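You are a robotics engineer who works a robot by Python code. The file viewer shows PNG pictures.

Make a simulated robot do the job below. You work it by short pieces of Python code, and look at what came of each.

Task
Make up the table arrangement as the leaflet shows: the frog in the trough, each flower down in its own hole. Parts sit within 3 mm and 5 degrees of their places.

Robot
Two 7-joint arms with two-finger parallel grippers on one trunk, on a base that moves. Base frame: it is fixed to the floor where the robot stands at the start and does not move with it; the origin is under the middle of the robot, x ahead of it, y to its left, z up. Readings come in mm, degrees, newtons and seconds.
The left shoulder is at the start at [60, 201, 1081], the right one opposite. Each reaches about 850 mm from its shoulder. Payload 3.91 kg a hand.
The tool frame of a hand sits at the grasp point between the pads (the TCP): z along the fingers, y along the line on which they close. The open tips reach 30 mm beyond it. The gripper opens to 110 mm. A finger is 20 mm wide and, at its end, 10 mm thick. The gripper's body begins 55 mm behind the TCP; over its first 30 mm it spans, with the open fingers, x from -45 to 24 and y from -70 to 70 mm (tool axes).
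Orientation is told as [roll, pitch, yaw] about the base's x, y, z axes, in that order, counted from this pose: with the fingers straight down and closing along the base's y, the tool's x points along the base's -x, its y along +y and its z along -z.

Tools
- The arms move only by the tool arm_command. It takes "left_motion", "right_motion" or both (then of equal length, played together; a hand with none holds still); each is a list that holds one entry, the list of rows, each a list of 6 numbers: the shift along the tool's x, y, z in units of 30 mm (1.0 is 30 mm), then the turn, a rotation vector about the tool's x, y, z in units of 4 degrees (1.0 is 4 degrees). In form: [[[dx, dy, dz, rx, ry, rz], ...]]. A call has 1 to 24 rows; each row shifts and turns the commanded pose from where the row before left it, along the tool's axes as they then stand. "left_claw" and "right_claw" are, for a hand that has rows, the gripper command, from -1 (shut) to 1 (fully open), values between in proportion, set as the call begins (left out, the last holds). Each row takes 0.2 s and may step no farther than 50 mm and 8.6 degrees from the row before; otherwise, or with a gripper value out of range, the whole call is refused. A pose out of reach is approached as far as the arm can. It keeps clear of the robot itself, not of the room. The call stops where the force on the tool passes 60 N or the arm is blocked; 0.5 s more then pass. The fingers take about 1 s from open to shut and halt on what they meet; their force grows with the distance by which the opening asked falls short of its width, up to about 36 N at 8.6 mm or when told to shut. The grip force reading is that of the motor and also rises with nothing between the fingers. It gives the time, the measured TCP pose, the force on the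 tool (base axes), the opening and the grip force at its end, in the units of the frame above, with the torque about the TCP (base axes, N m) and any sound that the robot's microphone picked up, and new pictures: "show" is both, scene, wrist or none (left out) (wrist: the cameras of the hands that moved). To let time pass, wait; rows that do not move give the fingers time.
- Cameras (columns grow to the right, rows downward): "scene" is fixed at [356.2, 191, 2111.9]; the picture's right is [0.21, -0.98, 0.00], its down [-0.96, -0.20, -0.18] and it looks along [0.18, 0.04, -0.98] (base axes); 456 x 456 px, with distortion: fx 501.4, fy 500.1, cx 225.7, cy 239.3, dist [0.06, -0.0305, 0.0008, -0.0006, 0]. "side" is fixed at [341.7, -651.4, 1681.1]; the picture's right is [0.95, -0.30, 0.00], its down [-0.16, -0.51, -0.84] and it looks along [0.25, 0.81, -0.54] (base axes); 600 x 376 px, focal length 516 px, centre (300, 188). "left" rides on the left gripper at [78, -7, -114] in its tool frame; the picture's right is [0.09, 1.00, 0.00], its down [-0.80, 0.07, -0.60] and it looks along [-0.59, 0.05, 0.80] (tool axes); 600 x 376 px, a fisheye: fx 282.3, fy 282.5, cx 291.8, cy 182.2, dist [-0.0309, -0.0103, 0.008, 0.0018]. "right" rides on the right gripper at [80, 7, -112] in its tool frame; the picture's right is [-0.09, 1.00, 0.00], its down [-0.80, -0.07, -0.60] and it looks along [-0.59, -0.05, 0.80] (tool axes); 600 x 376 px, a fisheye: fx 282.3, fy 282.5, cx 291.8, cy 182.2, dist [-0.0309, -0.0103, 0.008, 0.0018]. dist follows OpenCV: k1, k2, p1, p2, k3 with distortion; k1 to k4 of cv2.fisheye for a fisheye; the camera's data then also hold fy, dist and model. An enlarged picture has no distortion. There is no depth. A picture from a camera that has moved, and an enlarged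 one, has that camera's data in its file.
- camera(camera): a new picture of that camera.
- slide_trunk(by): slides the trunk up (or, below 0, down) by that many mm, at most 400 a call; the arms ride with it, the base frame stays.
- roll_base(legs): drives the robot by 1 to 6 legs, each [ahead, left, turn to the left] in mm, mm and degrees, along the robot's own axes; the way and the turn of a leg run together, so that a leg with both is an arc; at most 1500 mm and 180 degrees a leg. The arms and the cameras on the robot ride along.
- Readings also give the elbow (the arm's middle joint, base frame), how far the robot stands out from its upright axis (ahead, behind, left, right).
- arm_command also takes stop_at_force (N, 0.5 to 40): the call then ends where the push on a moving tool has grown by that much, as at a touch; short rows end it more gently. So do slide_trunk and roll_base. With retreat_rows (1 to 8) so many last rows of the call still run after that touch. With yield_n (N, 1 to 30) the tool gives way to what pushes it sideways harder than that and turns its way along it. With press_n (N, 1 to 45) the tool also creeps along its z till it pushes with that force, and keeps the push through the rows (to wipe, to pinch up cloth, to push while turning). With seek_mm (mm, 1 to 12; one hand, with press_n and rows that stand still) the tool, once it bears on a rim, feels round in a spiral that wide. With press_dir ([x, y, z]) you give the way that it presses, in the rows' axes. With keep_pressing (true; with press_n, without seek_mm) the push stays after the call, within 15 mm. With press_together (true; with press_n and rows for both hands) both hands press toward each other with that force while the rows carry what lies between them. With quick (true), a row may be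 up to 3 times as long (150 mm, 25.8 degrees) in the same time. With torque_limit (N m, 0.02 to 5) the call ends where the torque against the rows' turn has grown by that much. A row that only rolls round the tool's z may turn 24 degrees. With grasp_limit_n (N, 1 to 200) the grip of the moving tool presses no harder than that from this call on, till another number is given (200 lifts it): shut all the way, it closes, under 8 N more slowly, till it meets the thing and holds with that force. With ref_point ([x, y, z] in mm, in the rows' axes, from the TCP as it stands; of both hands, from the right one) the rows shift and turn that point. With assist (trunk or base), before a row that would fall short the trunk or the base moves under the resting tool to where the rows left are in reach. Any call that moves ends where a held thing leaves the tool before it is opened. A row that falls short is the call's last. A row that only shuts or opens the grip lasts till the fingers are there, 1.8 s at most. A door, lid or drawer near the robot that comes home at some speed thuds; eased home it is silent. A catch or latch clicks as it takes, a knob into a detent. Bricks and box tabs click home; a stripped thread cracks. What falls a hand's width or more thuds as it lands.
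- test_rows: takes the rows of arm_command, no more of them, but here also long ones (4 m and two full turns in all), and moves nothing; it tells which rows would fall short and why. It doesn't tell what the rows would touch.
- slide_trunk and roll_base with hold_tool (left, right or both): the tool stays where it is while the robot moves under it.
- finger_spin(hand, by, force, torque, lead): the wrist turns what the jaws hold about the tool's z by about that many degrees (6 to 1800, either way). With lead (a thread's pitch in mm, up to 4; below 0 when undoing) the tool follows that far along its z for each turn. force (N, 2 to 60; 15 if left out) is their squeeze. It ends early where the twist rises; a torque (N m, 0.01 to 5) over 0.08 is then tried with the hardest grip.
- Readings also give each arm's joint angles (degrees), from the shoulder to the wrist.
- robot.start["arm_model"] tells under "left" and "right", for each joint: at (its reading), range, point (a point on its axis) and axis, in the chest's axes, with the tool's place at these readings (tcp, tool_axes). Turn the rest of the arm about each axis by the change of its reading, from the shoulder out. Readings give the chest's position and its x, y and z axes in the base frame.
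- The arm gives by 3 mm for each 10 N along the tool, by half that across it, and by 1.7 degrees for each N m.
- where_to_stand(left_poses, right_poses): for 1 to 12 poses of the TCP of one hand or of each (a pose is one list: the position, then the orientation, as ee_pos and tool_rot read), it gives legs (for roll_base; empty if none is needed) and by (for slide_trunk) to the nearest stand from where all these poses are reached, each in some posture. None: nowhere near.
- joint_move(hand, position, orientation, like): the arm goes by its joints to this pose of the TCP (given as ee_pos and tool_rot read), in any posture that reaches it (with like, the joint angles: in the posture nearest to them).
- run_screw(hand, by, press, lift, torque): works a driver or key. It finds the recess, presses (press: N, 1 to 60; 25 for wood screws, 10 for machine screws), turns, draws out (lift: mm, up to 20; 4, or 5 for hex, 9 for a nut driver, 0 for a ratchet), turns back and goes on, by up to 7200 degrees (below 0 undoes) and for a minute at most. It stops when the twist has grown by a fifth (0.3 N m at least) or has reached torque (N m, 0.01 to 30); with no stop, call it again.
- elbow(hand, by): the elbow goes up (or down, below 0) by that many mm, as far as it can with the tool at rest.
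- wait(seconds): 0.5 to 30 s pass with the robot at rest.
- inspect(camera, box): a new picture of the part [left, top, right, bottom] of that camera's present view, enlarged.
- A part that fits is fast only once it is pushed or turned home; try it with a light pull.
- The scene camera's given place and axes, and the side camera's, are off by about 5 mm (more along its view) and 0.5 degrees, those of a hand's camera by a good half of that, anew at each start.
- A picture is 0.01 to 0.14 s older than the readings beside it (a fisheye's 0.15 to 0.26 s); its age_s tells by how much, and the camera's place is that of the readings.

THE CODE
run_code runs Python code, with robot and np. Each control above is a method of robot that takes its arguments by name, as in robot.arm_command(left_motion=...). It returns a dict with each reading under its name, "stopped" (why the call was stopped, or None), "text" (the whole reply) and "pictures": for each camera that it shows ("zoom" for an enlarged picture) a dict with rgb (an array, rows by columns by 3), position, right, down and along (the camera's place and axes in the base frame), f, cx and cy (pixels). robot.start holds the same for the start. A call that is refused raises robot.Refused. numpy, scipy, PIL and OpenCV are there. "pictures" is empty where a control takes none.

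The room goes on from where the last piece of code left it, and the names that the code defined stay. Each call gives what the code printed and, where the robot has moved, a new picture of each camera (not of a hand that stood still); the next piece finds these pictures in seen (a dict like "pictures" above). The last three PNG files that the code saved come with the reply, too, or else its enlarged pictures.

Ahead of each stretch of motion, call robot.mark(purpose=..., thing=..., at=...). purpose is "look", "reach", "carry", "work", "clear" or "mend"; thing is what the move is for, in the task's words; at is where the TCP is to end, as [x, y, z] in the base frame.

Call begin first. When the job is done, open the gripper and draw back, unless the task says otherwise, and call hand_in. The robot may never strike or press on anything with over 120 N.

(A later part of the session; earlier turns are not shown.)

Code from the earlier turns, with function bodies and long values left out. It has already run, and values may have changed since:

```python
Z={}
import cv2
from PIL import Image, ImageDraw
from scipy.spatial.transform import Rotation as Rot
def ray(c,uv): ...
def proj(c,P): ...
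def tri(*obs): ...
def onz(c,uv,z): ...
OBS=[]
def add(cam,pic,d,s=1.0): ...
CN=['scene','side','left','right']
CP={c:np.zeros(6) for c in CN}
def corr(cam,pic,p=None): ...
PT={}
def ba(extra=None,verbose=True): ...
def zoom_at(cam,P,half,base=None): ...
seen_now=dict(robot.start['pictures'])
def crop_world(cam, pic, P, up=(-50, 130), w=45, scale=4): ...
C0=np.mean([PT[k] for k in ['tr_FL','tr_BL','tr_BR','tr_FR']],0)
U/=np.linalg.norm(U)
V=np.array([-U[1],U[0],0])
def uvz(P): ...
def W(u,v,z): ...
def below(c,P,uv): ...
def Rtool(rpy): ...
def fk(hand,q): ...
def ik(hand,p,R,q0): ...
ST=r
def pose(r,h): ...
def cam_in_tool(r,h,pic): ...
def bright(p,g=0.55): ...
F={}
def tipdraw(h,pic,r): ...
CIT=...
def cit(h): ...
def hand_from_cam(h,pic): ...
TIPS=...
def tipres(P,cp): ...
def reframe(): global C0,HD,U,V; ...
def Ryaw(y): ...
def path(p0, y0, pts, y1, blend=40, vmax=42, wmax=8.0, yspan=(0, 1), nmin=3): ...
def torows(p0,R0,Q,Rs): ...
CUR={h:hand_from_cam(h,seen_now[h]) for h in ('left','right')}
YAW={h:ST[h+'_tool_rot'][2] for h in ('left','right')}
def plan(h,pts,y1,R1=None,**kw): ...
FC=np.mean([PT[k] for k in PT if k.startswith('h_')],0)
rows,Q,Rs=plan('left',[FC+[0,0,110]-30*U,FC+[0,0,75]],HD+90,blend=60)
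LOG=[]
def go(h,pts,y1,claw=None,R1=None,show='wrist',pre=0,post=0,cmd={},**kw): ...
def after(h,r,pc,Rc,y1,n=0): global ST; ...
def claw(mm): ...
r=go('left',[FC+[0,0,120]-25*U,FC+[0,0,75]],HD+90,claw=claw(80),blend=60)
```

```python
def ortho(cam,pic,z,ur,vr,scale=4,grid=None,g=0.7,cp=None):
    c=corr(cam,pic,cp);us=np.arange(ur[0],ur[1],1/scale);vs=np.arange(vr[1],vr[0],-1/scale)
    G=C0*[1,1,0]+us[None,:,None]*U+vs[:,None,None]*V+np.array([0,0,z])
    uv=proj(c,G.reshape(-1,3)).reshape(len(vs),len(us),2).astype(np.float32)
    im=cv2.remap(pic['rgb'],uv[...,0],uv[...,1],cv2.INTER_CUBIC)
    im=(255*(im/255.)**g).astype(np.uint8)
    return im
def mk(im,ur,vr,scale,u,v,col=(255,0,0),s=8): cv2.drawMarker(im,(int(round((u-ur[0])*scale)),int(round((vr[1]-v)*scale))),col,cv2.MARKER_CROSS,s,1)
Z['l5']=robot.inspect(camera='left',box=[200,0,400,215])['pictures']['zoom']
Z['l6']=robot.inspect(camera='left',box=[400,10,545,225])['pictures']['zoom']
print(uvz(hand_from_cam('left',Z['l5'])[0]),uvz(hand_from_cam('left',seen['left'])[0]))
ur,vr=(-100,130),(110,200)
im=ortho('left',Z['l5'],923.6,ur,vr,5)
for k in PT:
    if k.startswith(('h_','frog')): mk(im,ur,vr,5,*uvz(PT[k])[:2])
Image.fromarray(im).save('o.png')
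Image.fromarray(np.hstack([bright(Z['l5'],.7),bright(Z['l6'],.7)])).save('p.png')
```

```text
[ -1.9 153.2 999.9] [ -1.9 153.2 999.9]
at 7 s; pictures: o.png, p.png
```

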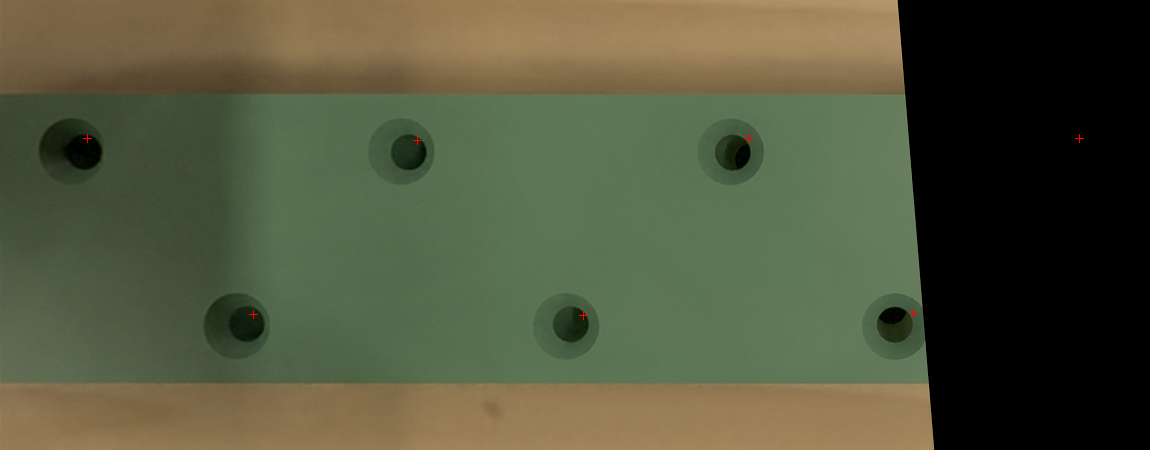

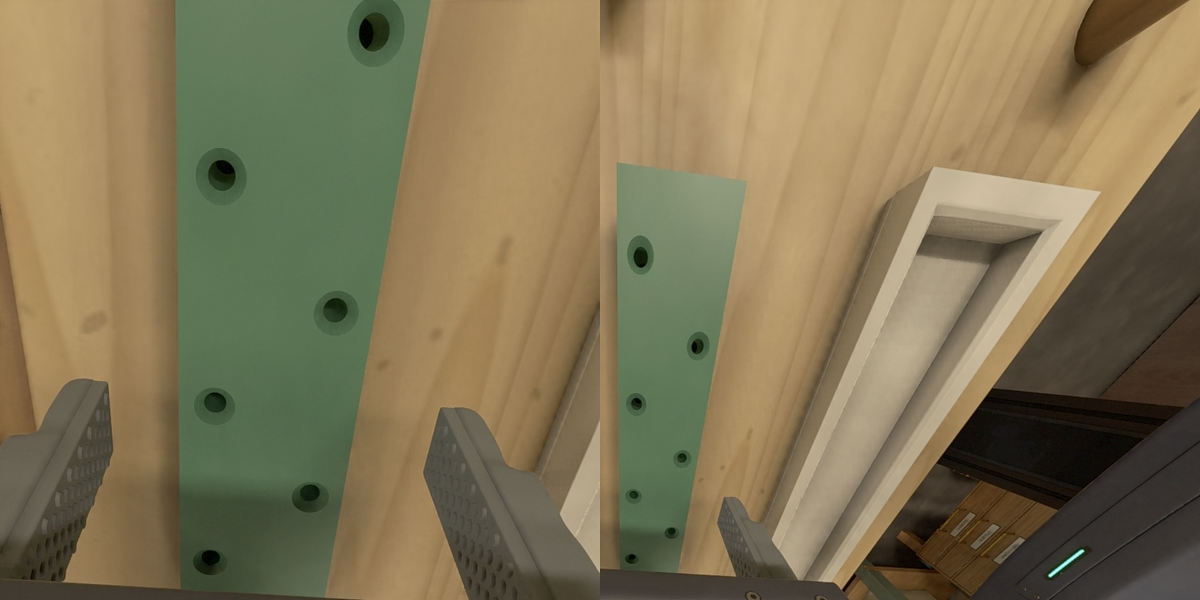

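```python
c6=corr('left',Z['l6'])
print('trough here',uvz(onz(c6,(333,166),917.6)),uvz(onz(c6,(501,192),917.6)),'frog',uvz(onz(c6,(17,162),923.6)),uvz(onz(c6,(146,182),923.6)))
def sync(h):
    CUR[h]=hand_from_cam(h,seen_now[h])
sync('left')
g=W(-3.3,152.2,943.6)
r=go('left',[g],HD+90,vmax=16,show='wrist')
Z['l7']=robot.inspect(camera='left',box=[170,0,420,215])['pictures']['zoom']
ur,vr=(-70,100),(105,200)
im=ortho('left',Z['l7'],923.6,ur,vr,6)
p,R=hand_from_cam('left',Z['l7']);mk(im,ur,vr,6,*uvz(p)[:2])
Image.fromarray(im).save('o.png')
```

```text
trough here [151.1  39.8 917.6] [150.9 -44.1 917.6] frog [138.3 180.8 923.6] [137.8 123.7 923.6]
rows 5 stopped None t 8.8 | aim [ -3.3 152.2 943.6] cam [ -3.9 150.4 942.6] read [ -3.2 151.4 943.1] rot err [0.22, -0.13, 0.23]
  open 79.9 grip 0.1 F [0.3, 0.7, -0.1] M [0.02, 0.0, 0.04] q [-22.7, 66.6, -7.1, 59.4, -14.4, 61.5, 118.3] trunk 1131.0
at 9 s; pictures: scene, left, side, o.png
```

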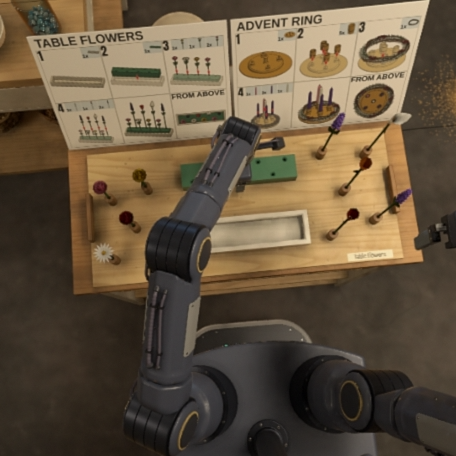

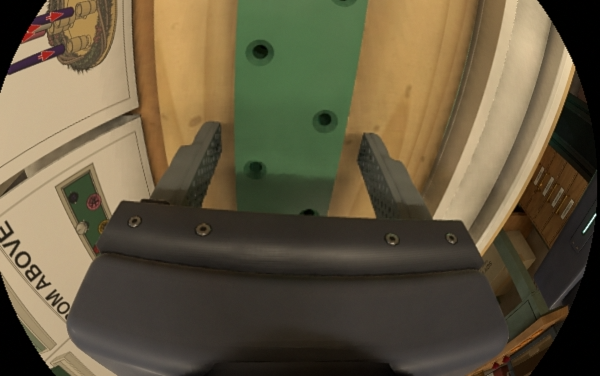

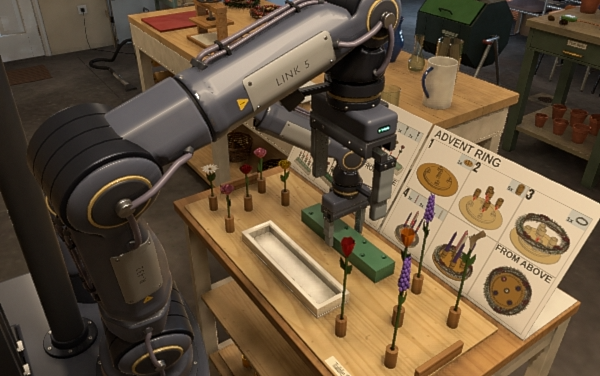

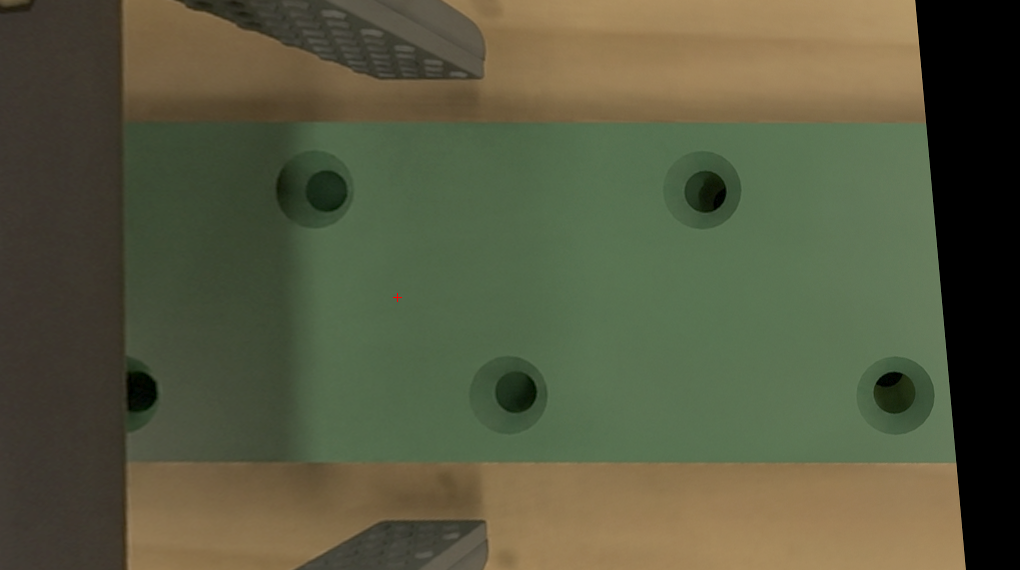

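```python
Z['l8']=robot.inspect(camera='left',box=[170,0,420,215])['pictures']['zoom']
print(Z['l7']['age_s'],Z['l8']['age_s'],uvz(hand_from_cam('left',Z['l8'])[0]))
def fit_circle(cam,pic,z,u0,v0,r0=6.5,sr=2.5,scale=12):
    # chamfer's outer rim on the plane z: search of the strongest ring edge
    ur,vr=(u0-12,u0+12),(v0-12,v0+12);im=ortho(cam,pic,z,ur,vr,scale,g=1).astype(np.float32)[...,1]
    im=np.log(cv2.GaussianBlur(im,(0,0),1.2)+5);a=np.linspace(0,2*np.pi,72,endpoint=False);ca,sa=np.cos(a),np.sin(a)
    from scipy.ndimage import map_coordinates
    from scipy.optimize import minimize
    def sc(x):
        def s(r): return map_coordinates(im,[(vr[1]-x[1]-r*sa)*scale,(x[0]+r*ca-ur[0])*scale],order=1,mode='nearest')
        return -np.sqrt(np.abs(s(x[2]+.2)-s(x[2]-.2))+1e-4).mean()
    best=min(((sc((u0+du,v0+dv,rr)),du,dv,rr) for du in np.arange(-sr,sr+.1,.25) for dv in np.arange(-sr,sr+.1,.25) for rr in (r0-.2,r0,r0+.2)))
    s=minimize(sc,[u0+best[1],v0+best[2],best[3]],method='Nelder-Mead',options=dict(initial_simplex=np.array([u0+best[1],v0+best[2],best[3]])+np.r_[np.zeros((1,3)),0.1*np.eye(3)]))
    return s.x,s.fun
HOLE={'f1':(-115.5,-17.5),'f2':(-49.5,-17.5),'f3':(16.5,-17.5),'f4':(82.5,-17.5),'b1':(-82.5,17.5),'b2':(-16.5,17.5),'b3':(49.5,17.5),'b4':(115.5,17.5)}
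def frog_fit(cam,pic,z,c0,names,sr=2.5):
    X=np.array([HOLE[n] for n in names]);Y=[]
    for n in names:
        x,f=fit_circle(cam,pic,z,c0[0]+HOLE[n][0],c0[1]+HOLE[n][1],sr=sr);Y.append(x[:2]);print('  ',n,np.round(x,2).tolist(),round(f,2))
    Y=np.array(Y);xc=X[:,0]+1j*X[:,1];yc=Y[:,0]+1j*Y[:,1]
    a=np.vdot(xc-xc.mean(),yc-yc.mean())/np.vdot(xc-xc.mean(),xc-xc.mean());b=yc.mean()-a*xc.mean()
    cpos=uvz(corr(cam,pic)['position']);s=abs(a);P=np.array([b.real,b.imag,z]);P=cpos+(P-cpos)/s
    print('  centre',P.round(2).tolist(),'yaw',round(np.degrees(np.angle(a)),2),'scale',round(s,4),'res',np.abs(a*xc+b-yc).round(2).tolist(),'| rel. hand',(P-uvz(hand_from_cam(cam,pic)[0])).round(2).tolist())
    return P,np.degrees(np.angle(a))
frog_fit('left',Z['l5'],923.6,(-3.3,152.2),['b1','b2','b3','f2','f3'])
frog_fit('left',Z['l7'],921.5,(-3.,151.),['b2','b3','f3','f4'])
frog_fit('left',Z['l8'],921.5,(-3.,151.),['b2','b3','f3','f4'])
```

```text
0.228 0.228 [ -3.9 150.4 942.6]
   b1 [-85.78, 169.84, 6.49] -0.51
   b2 [-19.83, 169.79, 6.62] -0.43
   b3 [46.04, 169.73, 6.63] -0.46
   f2 [-52.71, 134.86, 6.58] -0.52
   f3 [13.12, 134.82, 6.61] -0.43
  centre [-3.49, 152.29, 923.3] yaw -0.03 scale 0.9984 res [0.06, 0.01, 0.04, 0.08, 0.02] | rel. hand [-1.82, -1.19, -76.81]
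   b2 [-19.04, 168.71, 6.58] -0.5
   b3 [46.55, 168.61, 6.6] -0.47
   f3 [13.73, 133.86, 6.6] -0.45
   f4 [79.3, 133.79, 6.59] -0.52
  centre [-3.13, 151.25, 920.67] yaw -0.08 scale 0.9937 res [0.01, 0.01, 0.02, 0.0] | rel. hand [0.75, 0.82, -21.92]
   b2 [-19.04, 168.71, 6.57] -0.5
   b3 [46.55, 168.61, 6.6] -0.47
   f3 [13.73, 133.87, 6.59] -0.45
   f4 [79.3, 133.79, 6.6] -0.52
  centre [-3.13, 151.26, 920.68] yaw -0.08 scale 0.9937 res [0.01, 0.0, 0.02, 0.01] | rel. hand [0.75, 0.82, -21.92]
at 9 s; pictures: 062_zoom.png
```

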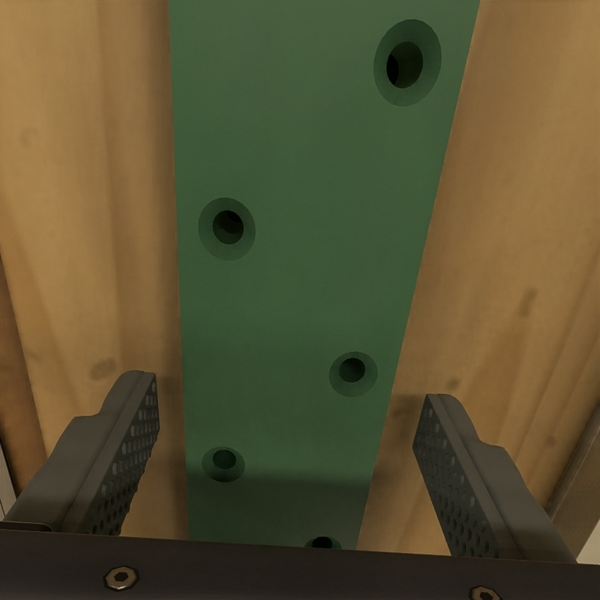

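```python
sync('left')
p0=uvz(CUR['left'][0])
r=go('left',[W(-3.13,151.25,p0[2]-2.0)],HD+90,claw=-1,post=3,nmin=2,cmd=dict(grasp_limit_n=30))
Z['l9']=robot.inspect(camera='left',box=[170,0,420,215])['pictures']['zoom']
FP,fy=frog_fit('left',Z['l9'],921.5,(-3.,151.),['b2','b3','f3','f4'])
```

```text
rows 5 stopped None t 10.0 | aim [ -3.1 151.3 940.6] cam [ -1.9 153.8 941.2] read [ -1.8 153.3 941.7] rot err [-0.19, -0.05, -0.06]
  open 58.1 grip 28.6 F [0.0, -1.5, -0.1] M [0.0, -0.15, -0.03] q [-22.4, 67.2, -6.8, 58.4, -14.2, 61.9, 117.6] trunk 1131.0
   b2 [-19.01, 170.24, 6.62] -0.57
   b3 [47.13, 170.17, 6.66] -0.46
   f3 [14.04, 135.12, 6.66] -0.43
   f4 [80.18, 135.06, 6.65] -0.51
  centre [-2.32, 152.7, 921.78] yaw -0.05 scale 1.0022 res [0.01, 0.01, 0.01, 0.0] | rel. hand [-0.39, -1.06, -19.42]
at 10 s; pictures: scene, left, side, 064_zoom.png
```

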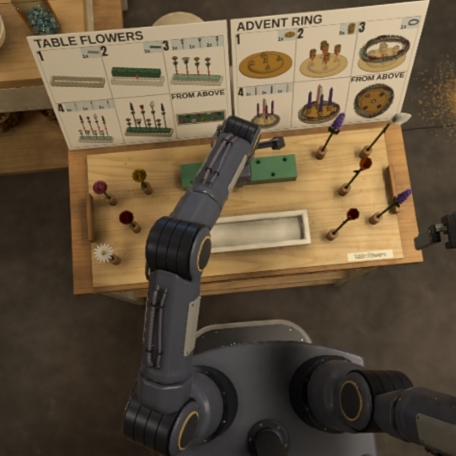

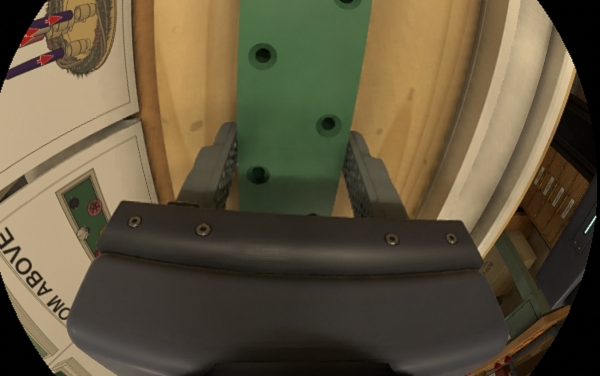

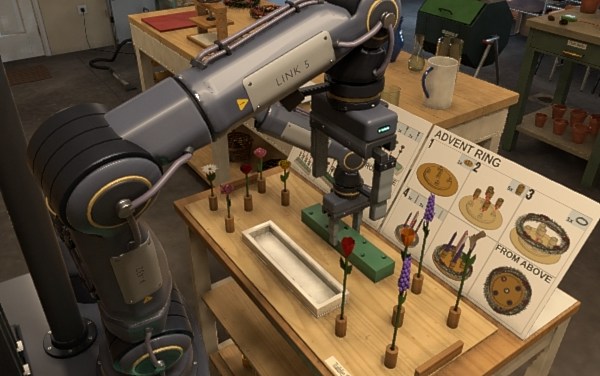

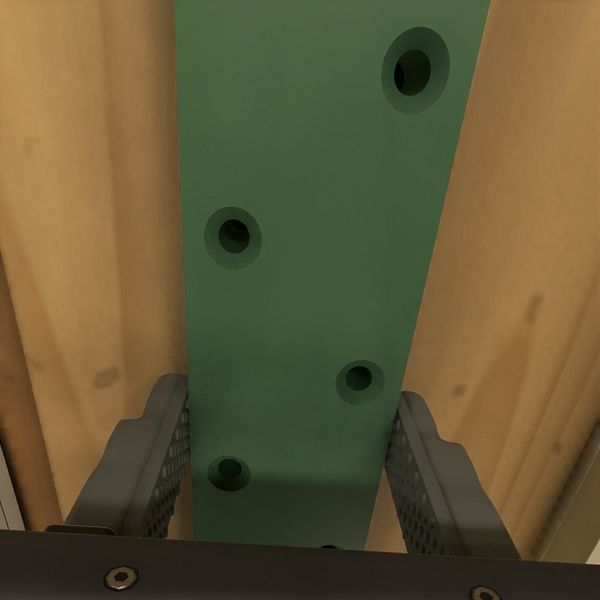

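```python
_c={h:(np.mean([a for a,B in CIT[h][:2]],0),Rot.from_matrix([B for a,B in CIT[h][:2]]).mean().as_matrix()) for h in CIT}
def cit(h): return _c[h]
FP,fy=frog_fit('left',Z['l9'],921.5,(-2.3,152.7),['b2','b3','f3','f4'])
sync('left');p0=uvz(CUR['left'][0]);print(p0)
robot.mark(purpose='carry',thing='frog',at=W(p0[0],p0[1]-154.6,p0[2]+8).tolist())
r=go('left',[W(p0[0],p0[1],p0[2]+52),W(p0[0],p0[1]-154.6,p0[2]+52),W(p0[0],p0[1]-154.6,p0[2]+37)],HD+90,blend=[22,15],vmax=24)
Z['l10']=robot.inspect(camera='left',box=[170,0,420,215])['pictures']['zoom']
Z['s10']=robot.inspect(camera='side',box=[230,200,360,325])['pictures']['zoom']
Z['c10']=robot.inspect(camera='scene',box=[240,190,320,270])['pictures']['zoom']
```

```text
b2 [-19.01, 170.24, 6.61] -0.57
   b3 [47.13, 170.17, 6.66] -0.46
   f3 [14.05, 135.12, 6.65] -0.43
   f4 [80.18, 135.05, 6.65] -0.51
  centre [-2.32, 152.7, 921.79] yaw -0.06 scale 1.0023 res [0.01, 0.01, 0.02, 0.0] | rel. hand [0.29, -0.01, -18.59]
[ -2.6 152.7 940.4]
rows 12 stopped None t 12.9 | aim [ -2.6  -1.9 977.4] cam [ -1.8  -3.5 977.1] read [ -0.1  -0.7 977.2] rot err [-0.26, 0.07, 0.03]
  open 58.1 grip 28.6 F [-0.3, 0.2, -5.1] M [0.01, -0.02, -0.01] q [-33.6, 46.6, -7.9, 97.4, -16.3, 46.9, 130.7] trunk 1130.8
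at 13 s; pictures: scene, left, side, 067_zoom.png, 068_zoom.png, 069_zoom.png
```

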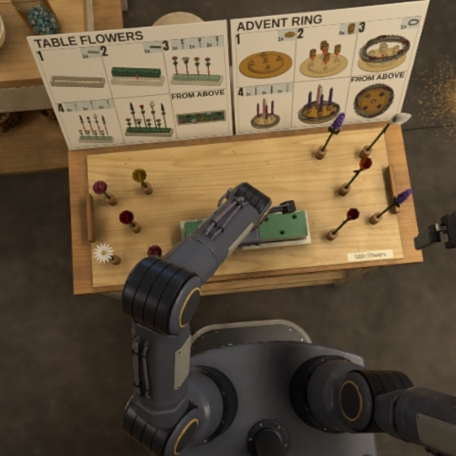

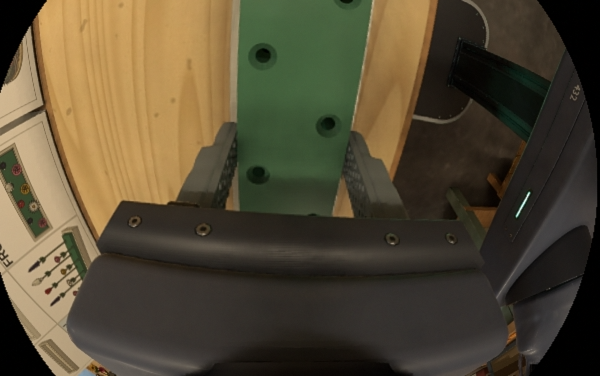

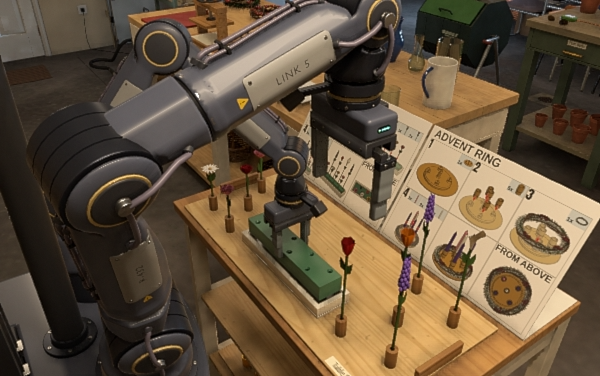

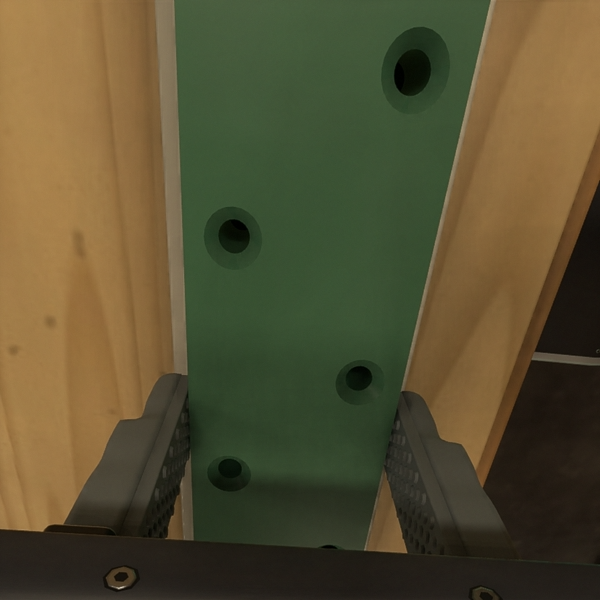

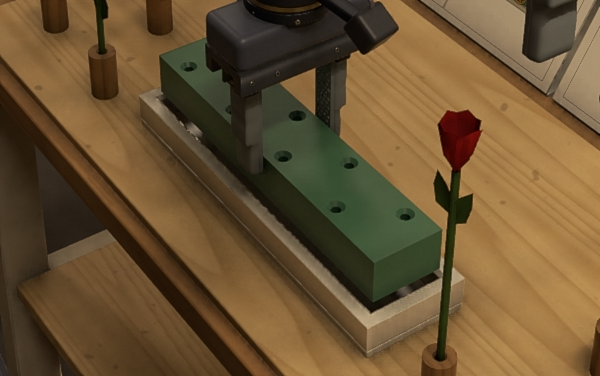

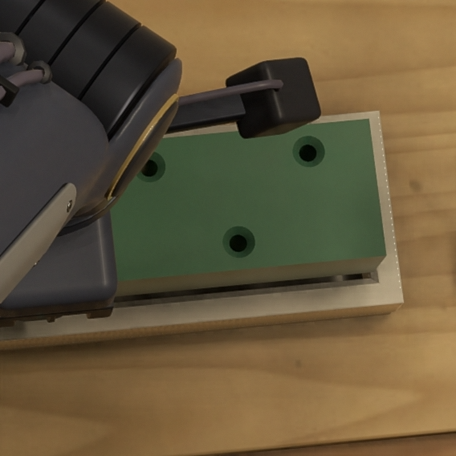

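```python
s10=corr('side',Z['s10']);c10=corr('scene',Z['c10'])
for n,a,b in [('b4',(308.5,152),(405.5,214.5)),('f4',(239,242),(337.5,207)),('BR',(369.5,118.5),(441,230)),('FR',(385.5,256),(374,263))]:
    p,e=tri((c10,a),(s10,b));print(n,uvz(p),e)
print('trough',uvz(onz(c10,(379,110.5),917.6)),uvz(onz(c10,(403,302),917.6)),uvz(onz(s10,(367,326),917.6)),uvz(onz(s10,(465,279),917.6)),uvz(onz(s10,(139,97),917.6)))
for n,b in [('f1',(189,66.5)),('b2',(297,116.5)),('f3',(283,157)),('b3',(350,163)),('f4',(337.5,207)),('b4',(405.5,214.5))]:
    print(n,uvz(onz(s10,b,960.5))[:2]-HOLE[n])
FP,fy=frog_fit('left',Z['l10'],958.5,(-1.5,-3.5),['b2','b3','f3','f4'])
ur,vr=(-80,100),(-60,55)
im=ortho('left',Z['l10'],FP[2]-43,ur,vr,6).astype(float)
b=im[...,2]/(im[...,0]+1)
for uu in (-60,30,60,85):
    col=b[:,int((uu-ur[0])*6)-6:int((uu-ur[0])*6)+6].mean(1);d=np.gradient(cv2.GaussianBlur(col[:,None],(0,0),1.5)[:,0])
    vs=vr[1]-np.arange(len(col))/6
    m1=(vs>36)&(vs<46);m2=(vs<-40)&(vs>-50)
    print(uu,round(vs[m1][np.argmax(d[m1])],2),round(vs[m2][np.argmin(d[m2])],2))
Image.fromarray(im.astype(np.uint8)).save('o.png')
```

```text
b4 [116.6  17.4 960. ] [0.3 0.3]
f4 [ 83.8 -17.2 960.1] [0.6 0.6]
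BR [143.   28.4 960.1] [0.4 0.4]
FR [142.7 -29.1 960.1] [0.3 0.3]
trough [155.1  41.8 917.6] [154.9 -42.1 917.6] [153.1 -40.9 917.6] [155.8  41.6 917.6] [-152.8  -42.8  917.6]
f1 [0.9 0.4]
b2 [ 1.5 -0.5]
f3 [ 1.8 -0.4]
b3 [1.5 0.6]
f4 [1.9 0.7]
b4 [ 1.6 -0.1]
   b2 [-18.06, 13.93, 6.61] -0.54
   b3 [47.94, 13.94, 6.64] -0.44
   f3 [14.96, -21.06, 6.63] -0.42
   f4 [80.95, -21.03, 6.64] -0.48
  centre [-1.56, -3.57, 958.49] yaw 0.02 scale 0.9999 res [0.01, 0.01, 0.01, 0.01] | rel. hand [0.28, -0.05, -18.61]
-60 37.83 -45.5
30 37.5 -45.83
60 37.5 -45.83
85 37.5 -45.83
at 13 s; pictures: o.png
```

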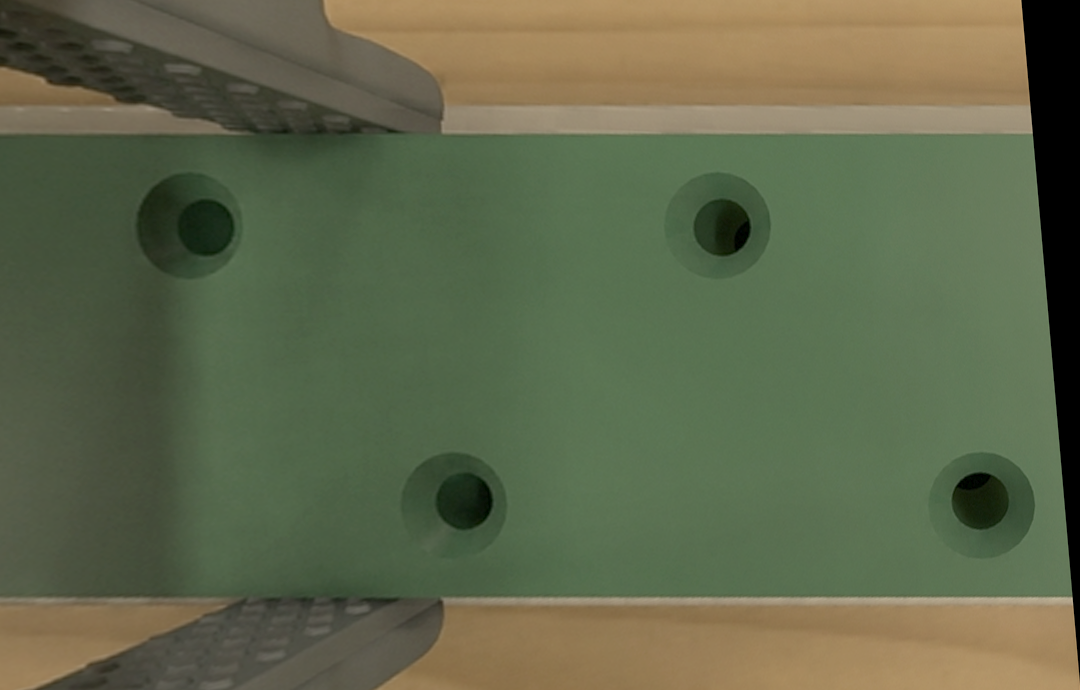

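```python
sync('left');p0=uvz(CUR['left'][0]);y0=Rot.from_matrix(CUR['left'][1]@np.diag([-1.,1,-1])).as_euler('xyz',degrees=True);print(p0,y0.round(2).tolist())
r=go('left',[W(p0[0]-0.9,p0[1]-0.45,p0[2]-5),W(p0[0]-0.9,p0[1]-0.45,p0[2]-31)],y0[2]-0.15,blend=3,vmax=4.5,yspan=(0,0.3),cmd=dict(stop_at_force=6))
Z['l11']=robot.inspect(camera='left',box=[170,0,420,215])['pictures']['zoom']
Z['s11']=robot.inspect(camera='side',box=[230,200,360,325])['pictures']['zoom']
Z['c11']=robot.inspect(camera='scene',box=[240,190,320,270])['pictures']['zoom']
```

```text
[ -1.8  -3.5 977.1] [0.15, 0.23, 107.29]
rows 9 stopped stopped in row 9 (left hand): the force on the tool changed by as much as was asked; the commanded pose now lies on the row's line, as far along as the tool got t 15.5 | aim [ -2.7  -4.  946.1] cam [ -3.2  -3.3 949.9] read [ -2.1  -0.8 950. ] rot err [-0.17, 0.02, 0.08]
  open 58.1 grip 27.9 F [-0.1, -1.4, -3.9] M [-0.09, -0.03, 0.03] q [-32.4, 49.7, -7.9, 98.2, -17.5, 42.8, 131.5] trunk 1131.0
at 15 s; pictures: scene, left, side, 072_zoom.png, 073_zoom.png, 074_zoom.png
```

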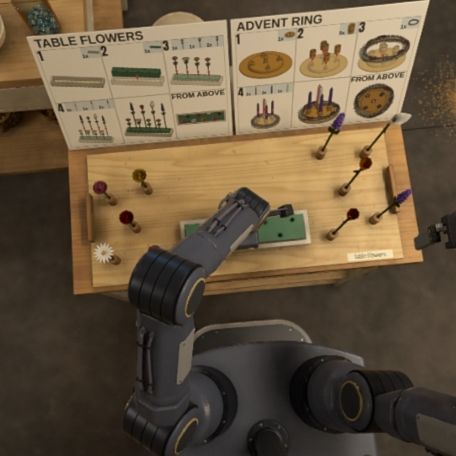

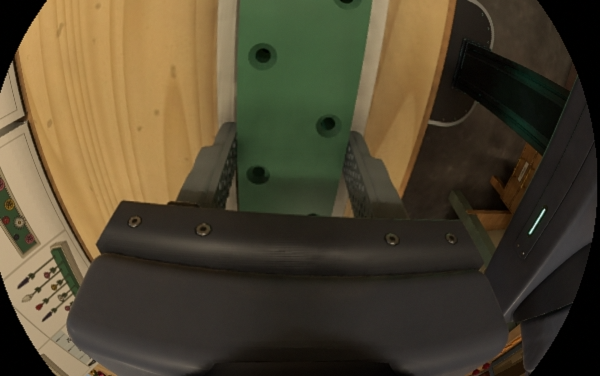

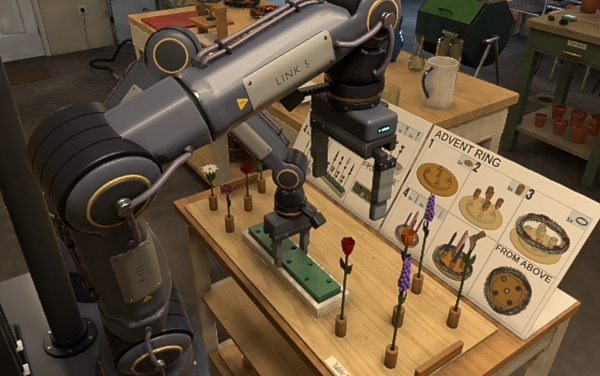

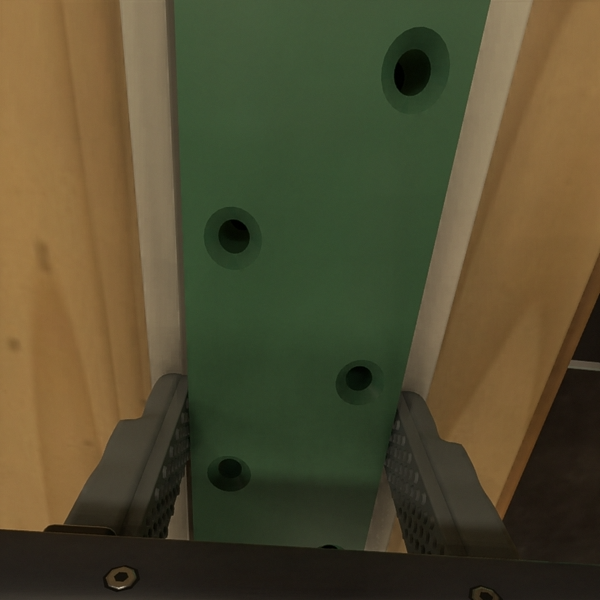

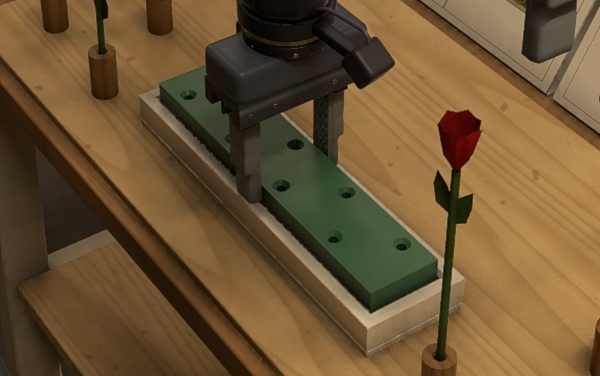

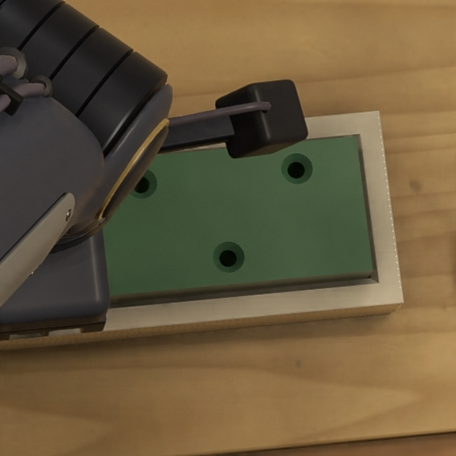

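```python
def vplane(cam,pic,P,psi,hr,w=22,scale=5,axis=None,cp=None):
    c=corr(cam,pic,cp);r=np.array([np.cos(np.radians(psi)),np.sin(np.radians(psi)),0]);ax=np.array([0,0,1.]) if axis is None else axis
    r=r-ax*(r@ax);r/=np.linalg.norm(r)
    hs=np.arange(hr[1],hr[0],-1/scale);ws=np.arange(-w,w,1/scale)
    G=np.array(P)+ws[None,:,None]*r+hs[:,None,None]*ax
    uv=proj(c,G.reshape(-1,3)).reshape(len(hs),len(ws),2).astype(np.float32)
    return cv2.remap(pic['rgb'],uv[...,0],uv[...,1],cv2.INTER_CUBIC)
def gam(im,g=0.55): return (255*(im/255.)**g).astype(np.uint8)
views={'pinkF':[('side','ds_pinkF'),('left','l0'),('right','r5')],'yellow':[('side','ds_yellow'),('right','r5'),('right','r3')],'pinkB':[('side','ds_pinkB'),('right','r5'),('left','l3')],'daisy':[('side','ds_daisy'),('right','r5'),('left','l0')]}
guess={'pinkF':[-76],'yellow':[6],'pinkB':[50],'daisy':[17,-29]}
rowsim=[]
for k in views:
    for ps in guess[k]:
        rowsim.append(np.vstack([gam(vplane(c,Z[n],PT['H_'+k],ps,(15,80),scale=4)) for c,n in views[k]]))
Image.fromarray(np.hstack(rowsim)).save('a.png')
views2={'tulip':[('side','ds_tulip'),('right','r4')],'lavF':[('side','ds_lavF'),('right','r4')],'lavB':[('side','ds_lavB'),('left','l4')],'calla':[('side','ds_calla'),('left','l4')]}
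guess2={'tulip':[126],'lavF':[-154],'lavB':[91],'calla':[-3,-40]}
rowsim=[]
for k in views2:
    for ps in guess2[k]:
        rowsim.append(np.vstack([gam(vplane(c,Z[n],PT['H_'+k],ps,(90,170),scale=4)) for c,n in views2[k]]))
Image.fromarray(np.hstack(rowsim)).save('b.png')
p=robot.inspect(camera='scene',box=[122,95,176,143])['pictures']['zoom']
p2=robot.inspect(camera='scene',box=[165,50,222,90])['pictures']['zoom']
Image.fromarray(np.hstack([cv2.resize(gam(q['rgb'],.7),None,fx=1.6,fy=1.6,interpolation=cv2.INTER_CUBIC) for q in (p,p2)])).save('c.png')
```

```text
at 15 s; pictures: a.png, b.png, c.png
```

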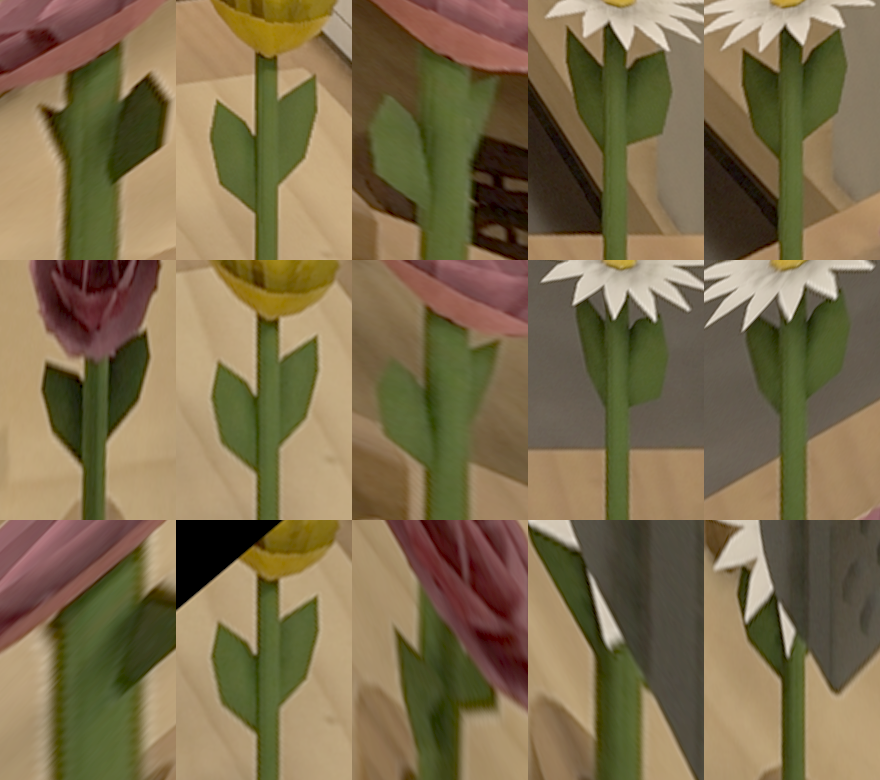

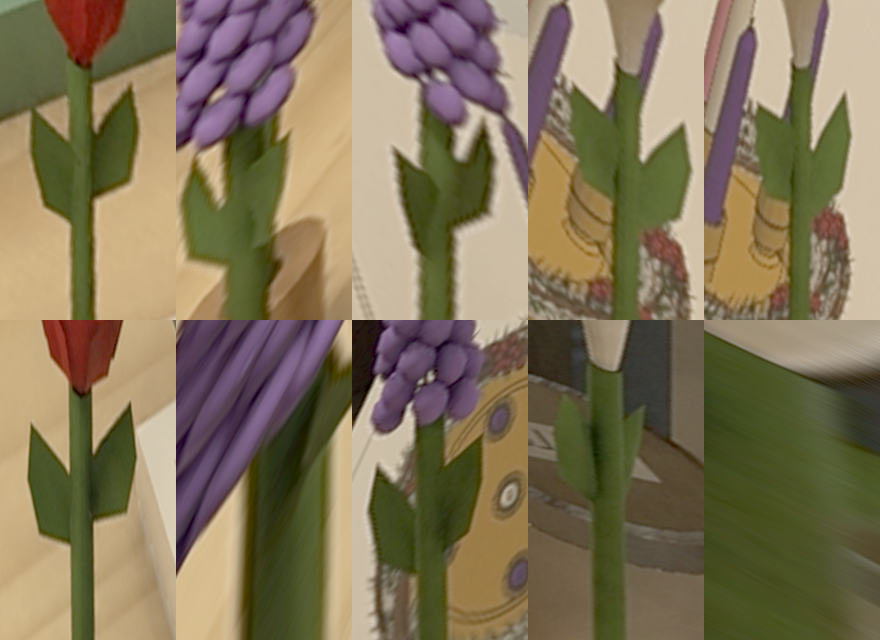

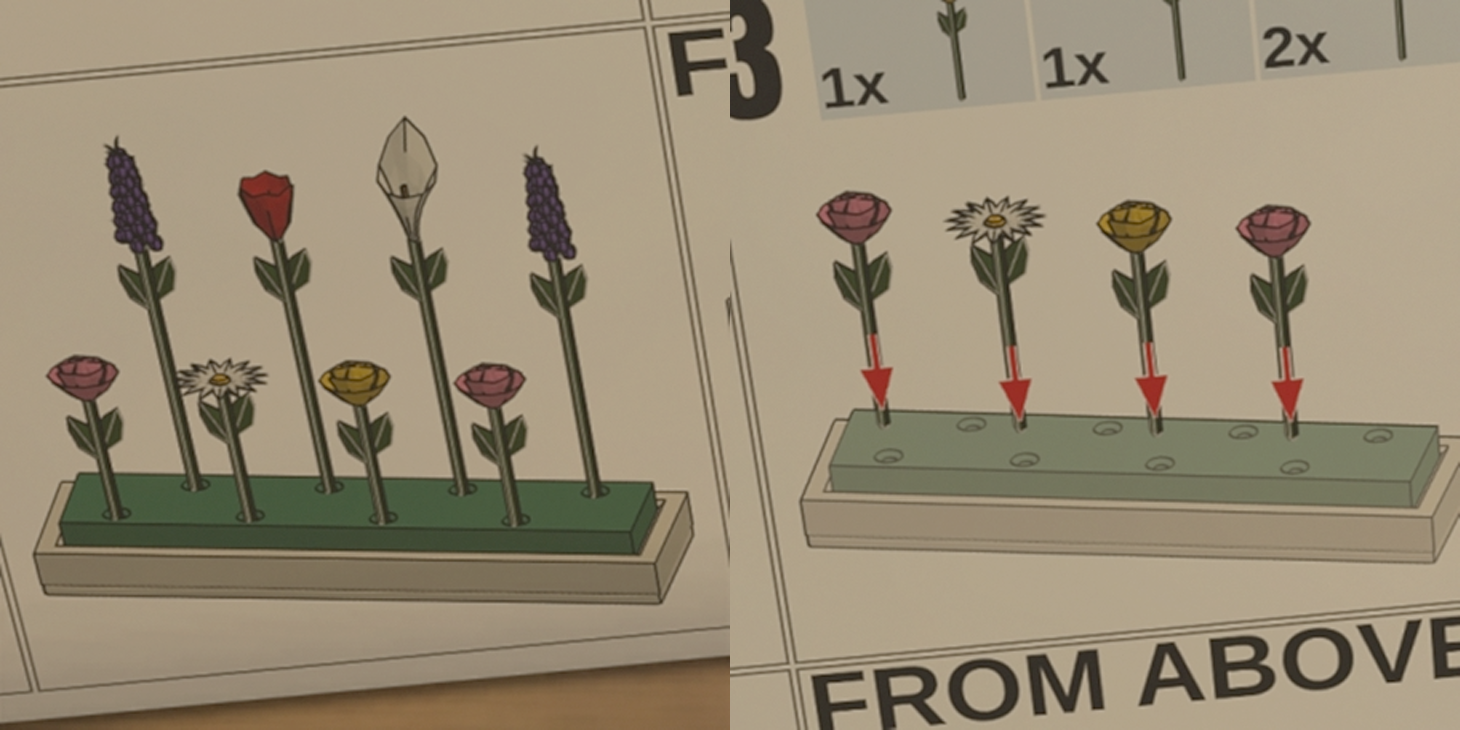

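```python
Pc=PT['H_calla']+[0,0,165]
a=zoom_at('scene',Pc,22);b=zoom_at('side',Pc,24);Z['cal_sc']=a;Z['cal_sd']=b
c=robot.inspect(camera='scene',box=[185,100,225,130])['pictures']['zoom']
Image.fromarray(np.hstack([gam(a['rgb'],.7),cv2.resize(gam(b['rgb'],.7),(728,456)),gam(c['rgb'],.7)])).save('a.png')
```

```text
at 15 s; pictures: a.png
```

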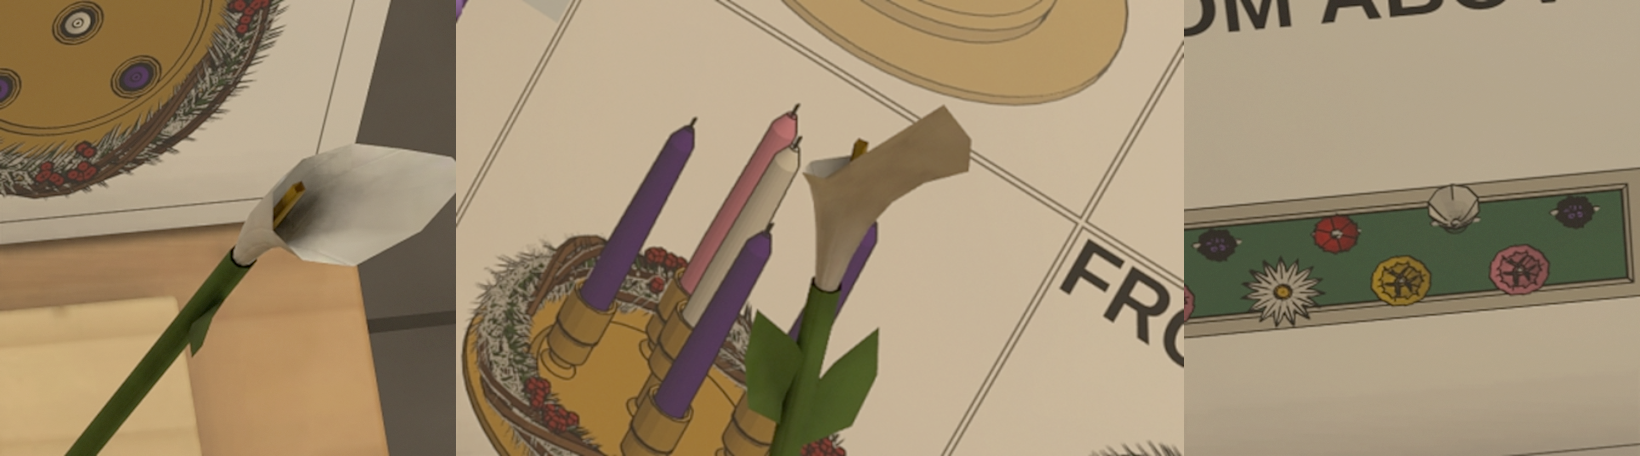

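```python
OFF={'left':np.array([-2.,-2,-1.5]),'right':np.array([0.,0,-1.])}
sync('left');p0=uvz(CUR['left'][0])
robot.mark(purpose='clear',thing='frog',at=W(p0[0],p0[1],p0[2]+20).tolist())
r=robot.arm_command(left_motion=[[[0.]*6]*2],left_claw=claw(68),show='none');print(r['left_opening'],r['left_force'])
g=uvz(PT['T_pinkF'])+OFF['left'];g[2]=1021
robot.mark(purpose='reach',thing='pink rose',at=W(*g).tolist())
r=go('left',[W(p0[0],p0[1],1040),W(g[0],g[1],1105),W(*g)],HD+27,blend=[50,45],vmax=36,yspan=(0.12,0.85))
Z['g1']=robot.inspect(camera='left',box=[215,30,375,215])['pictures']['zoom']
Z['g1s']=zoom_at('side',W(g[0],g[1],985),40)
Z['fr']=robot.inspect(camera='scene',box=[190,170,320,290])['pictures']['zoom']
```

```text
67.9 [-0.3, 0.2, 0.5]
rows 13 stopped None t 20.0 | aim [-209.4  -47.4 1021. ] cam [-207.6  -45.8 1021. ] read [-205.9  -46.1 1021.5] rot err [0.36, -0.07, 0.06]
  open 67.9 grip 0.1 F [-0.5, 0.3, -0.4] M [-0.04, 0.01, 0.01] q [-7.2, 20.2, -3.3, 115.9, -26.1, 48.1, 50.2] trunk 1132.2
at 20 s; pictures: scene, left, side, 083_zoom.png, 084_zoom.png, 085_zoom.png
```

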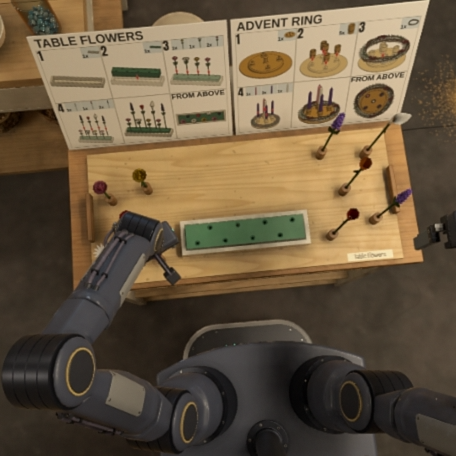

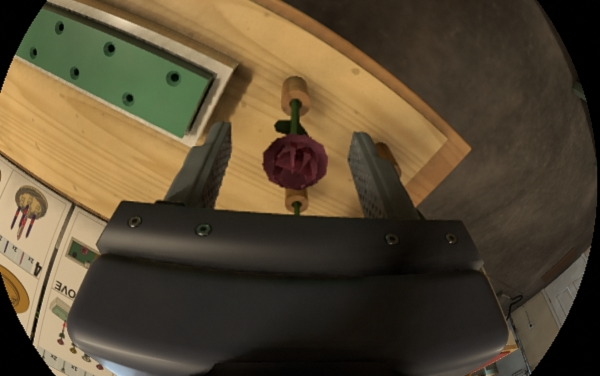

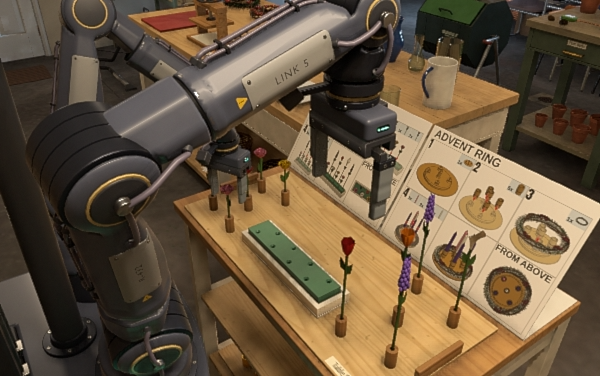

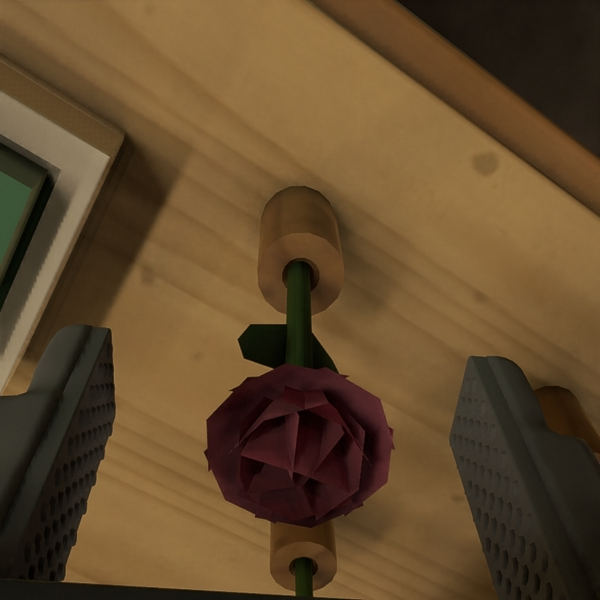

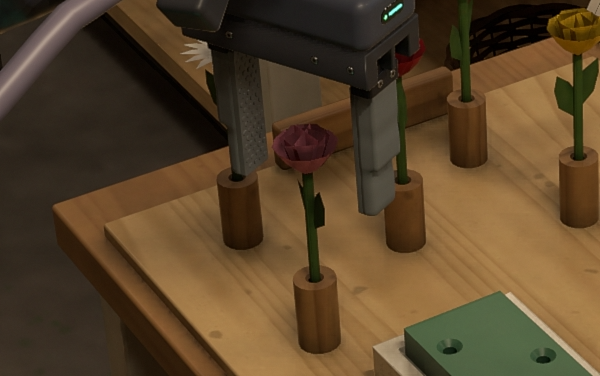

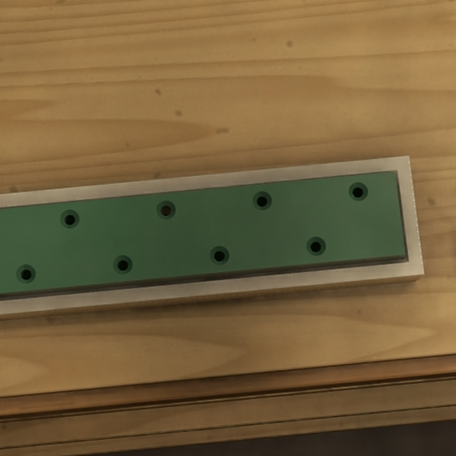

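```python
def intool(h,pic,uv,zt):
    p,R=hand_from_cam(h,pic);o,d=ray(corr(h,pic),uv);o=R.T@(o-p);d=R.T@d
    return o+d*(zt-o[2])/d[2]
Z['frs']=robot.inspect(camera='side',box=[235,205,355,320])['pictures']['zoom']
for z in (930,932,934):
    print(z);a=frog_fit.__globals__
    for cam,k,names in [('scene','fr',['f2','f4','b1','b4']),('side','frs',['f1','f4','b1','b4'])]:
        print(cam,[ (fit_circle(cam,Z[k],z,*HOLE[n],sr=3)[0][:2]-HOLE[n]).round(1).tolist() for n in names])
pic=Z['g1']
for zt in (5,8,11): print('head',zt,intool('left',pic,(206,453),zt),intool('left',pic,(394,441),zt),intool('left',pic,(300,364),zt),intool('left',pic,(312,527),zt))
print('holder',intool('left',pic,(300.5,273),91.5),uvz(onz(corr('left',pic),(300.5,273),929.5)))
```

```text
930
scene [[-0.9, -0.4], [-0.5, -0.3], [-1.0, -0.4], [-0.5, -0.1]]
side [[-3.4, 0.5], [-2.8, 0.6], [-3.4, 0.8], [-2.7, 0.7]]
932
scene [[-0.9, -0.8], [-0.8, -0.7], [-1.0, -0.8], [-0.8, -0.6]]
side [[-1.1, -0.8], [-1.0, -0.7], [-1.2, -0.6], [-1.0, -0.7]]
934
scene [[-0.9, -1.2], [-1.0, -1.0], [-0.9, -1.3], [-1.1, -1.0]]
side [[1.2, -2.1], [0.7, -2.0], [1.0, -2.0], [0.7, -2.0]]
head 5 [ -0.3 -14.1   5. ] [ 4.8 17.6  5. ] [17.8  0.4  5. ] [-14.8   5.6   5. ]
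head 8 [ -2.2 -14.3   8. ] [ 3.  18.2  8. ] [16.3  0.6  8. ] [-17.2   6.    8. ]
head 11 [ -4.2 -14.5  11. ] [ 1.1 18.9 11. ] [14.8  0.7 11. ] [-19.5   6.3  11. ]
holder [ 0.4  3.3 91.5] [-210.9  -47.4  929.5]
at 20 s; pictures: 087_zoom.png
```

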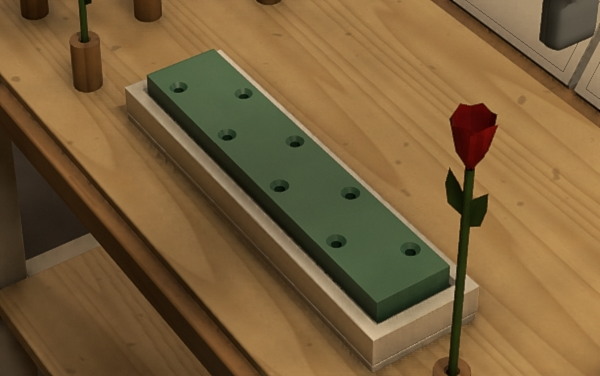

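```python
FROG=np.array([-0.9,-0.75,932.1])
def nudge(h,d,**kw):
    sync(h);p,R=CUR[h]
    return go(h,[p+R@np.array(d,float)],YAW[h],**kw)
r=nudge('left',[0.3,3.0,0],claw=-1,post=4,nmin=2,cmd=dict(grasp_limit_n=8))
Z['g2']=robot.inspect(camera='left',box=[215,30,375,215])['pictures']['zoom']
Z['g2s']=zoom_at('side',W(g[0],g[1],985),40)
```

```text
rows 6 stopped None t 21.7 | aim [-210.2  -47.4 1021.1] cam [-210.5  -47.1 1020.4] read [-210.   -47.1 1021.4] rot err [0.25, 0.23, -0.18]
  open 50.2 grip 0.0 F [-0.6, -0.1, 0.7] M [0.0, -0.03, -0.01] q [-6.7, 19.8, -3.4, 116.1, -26.0, 48.3, 49.2] trunk 1132.2
at 22 s; pictures: scene, left, side, 089_zoom.png, 090_zoom.png
```

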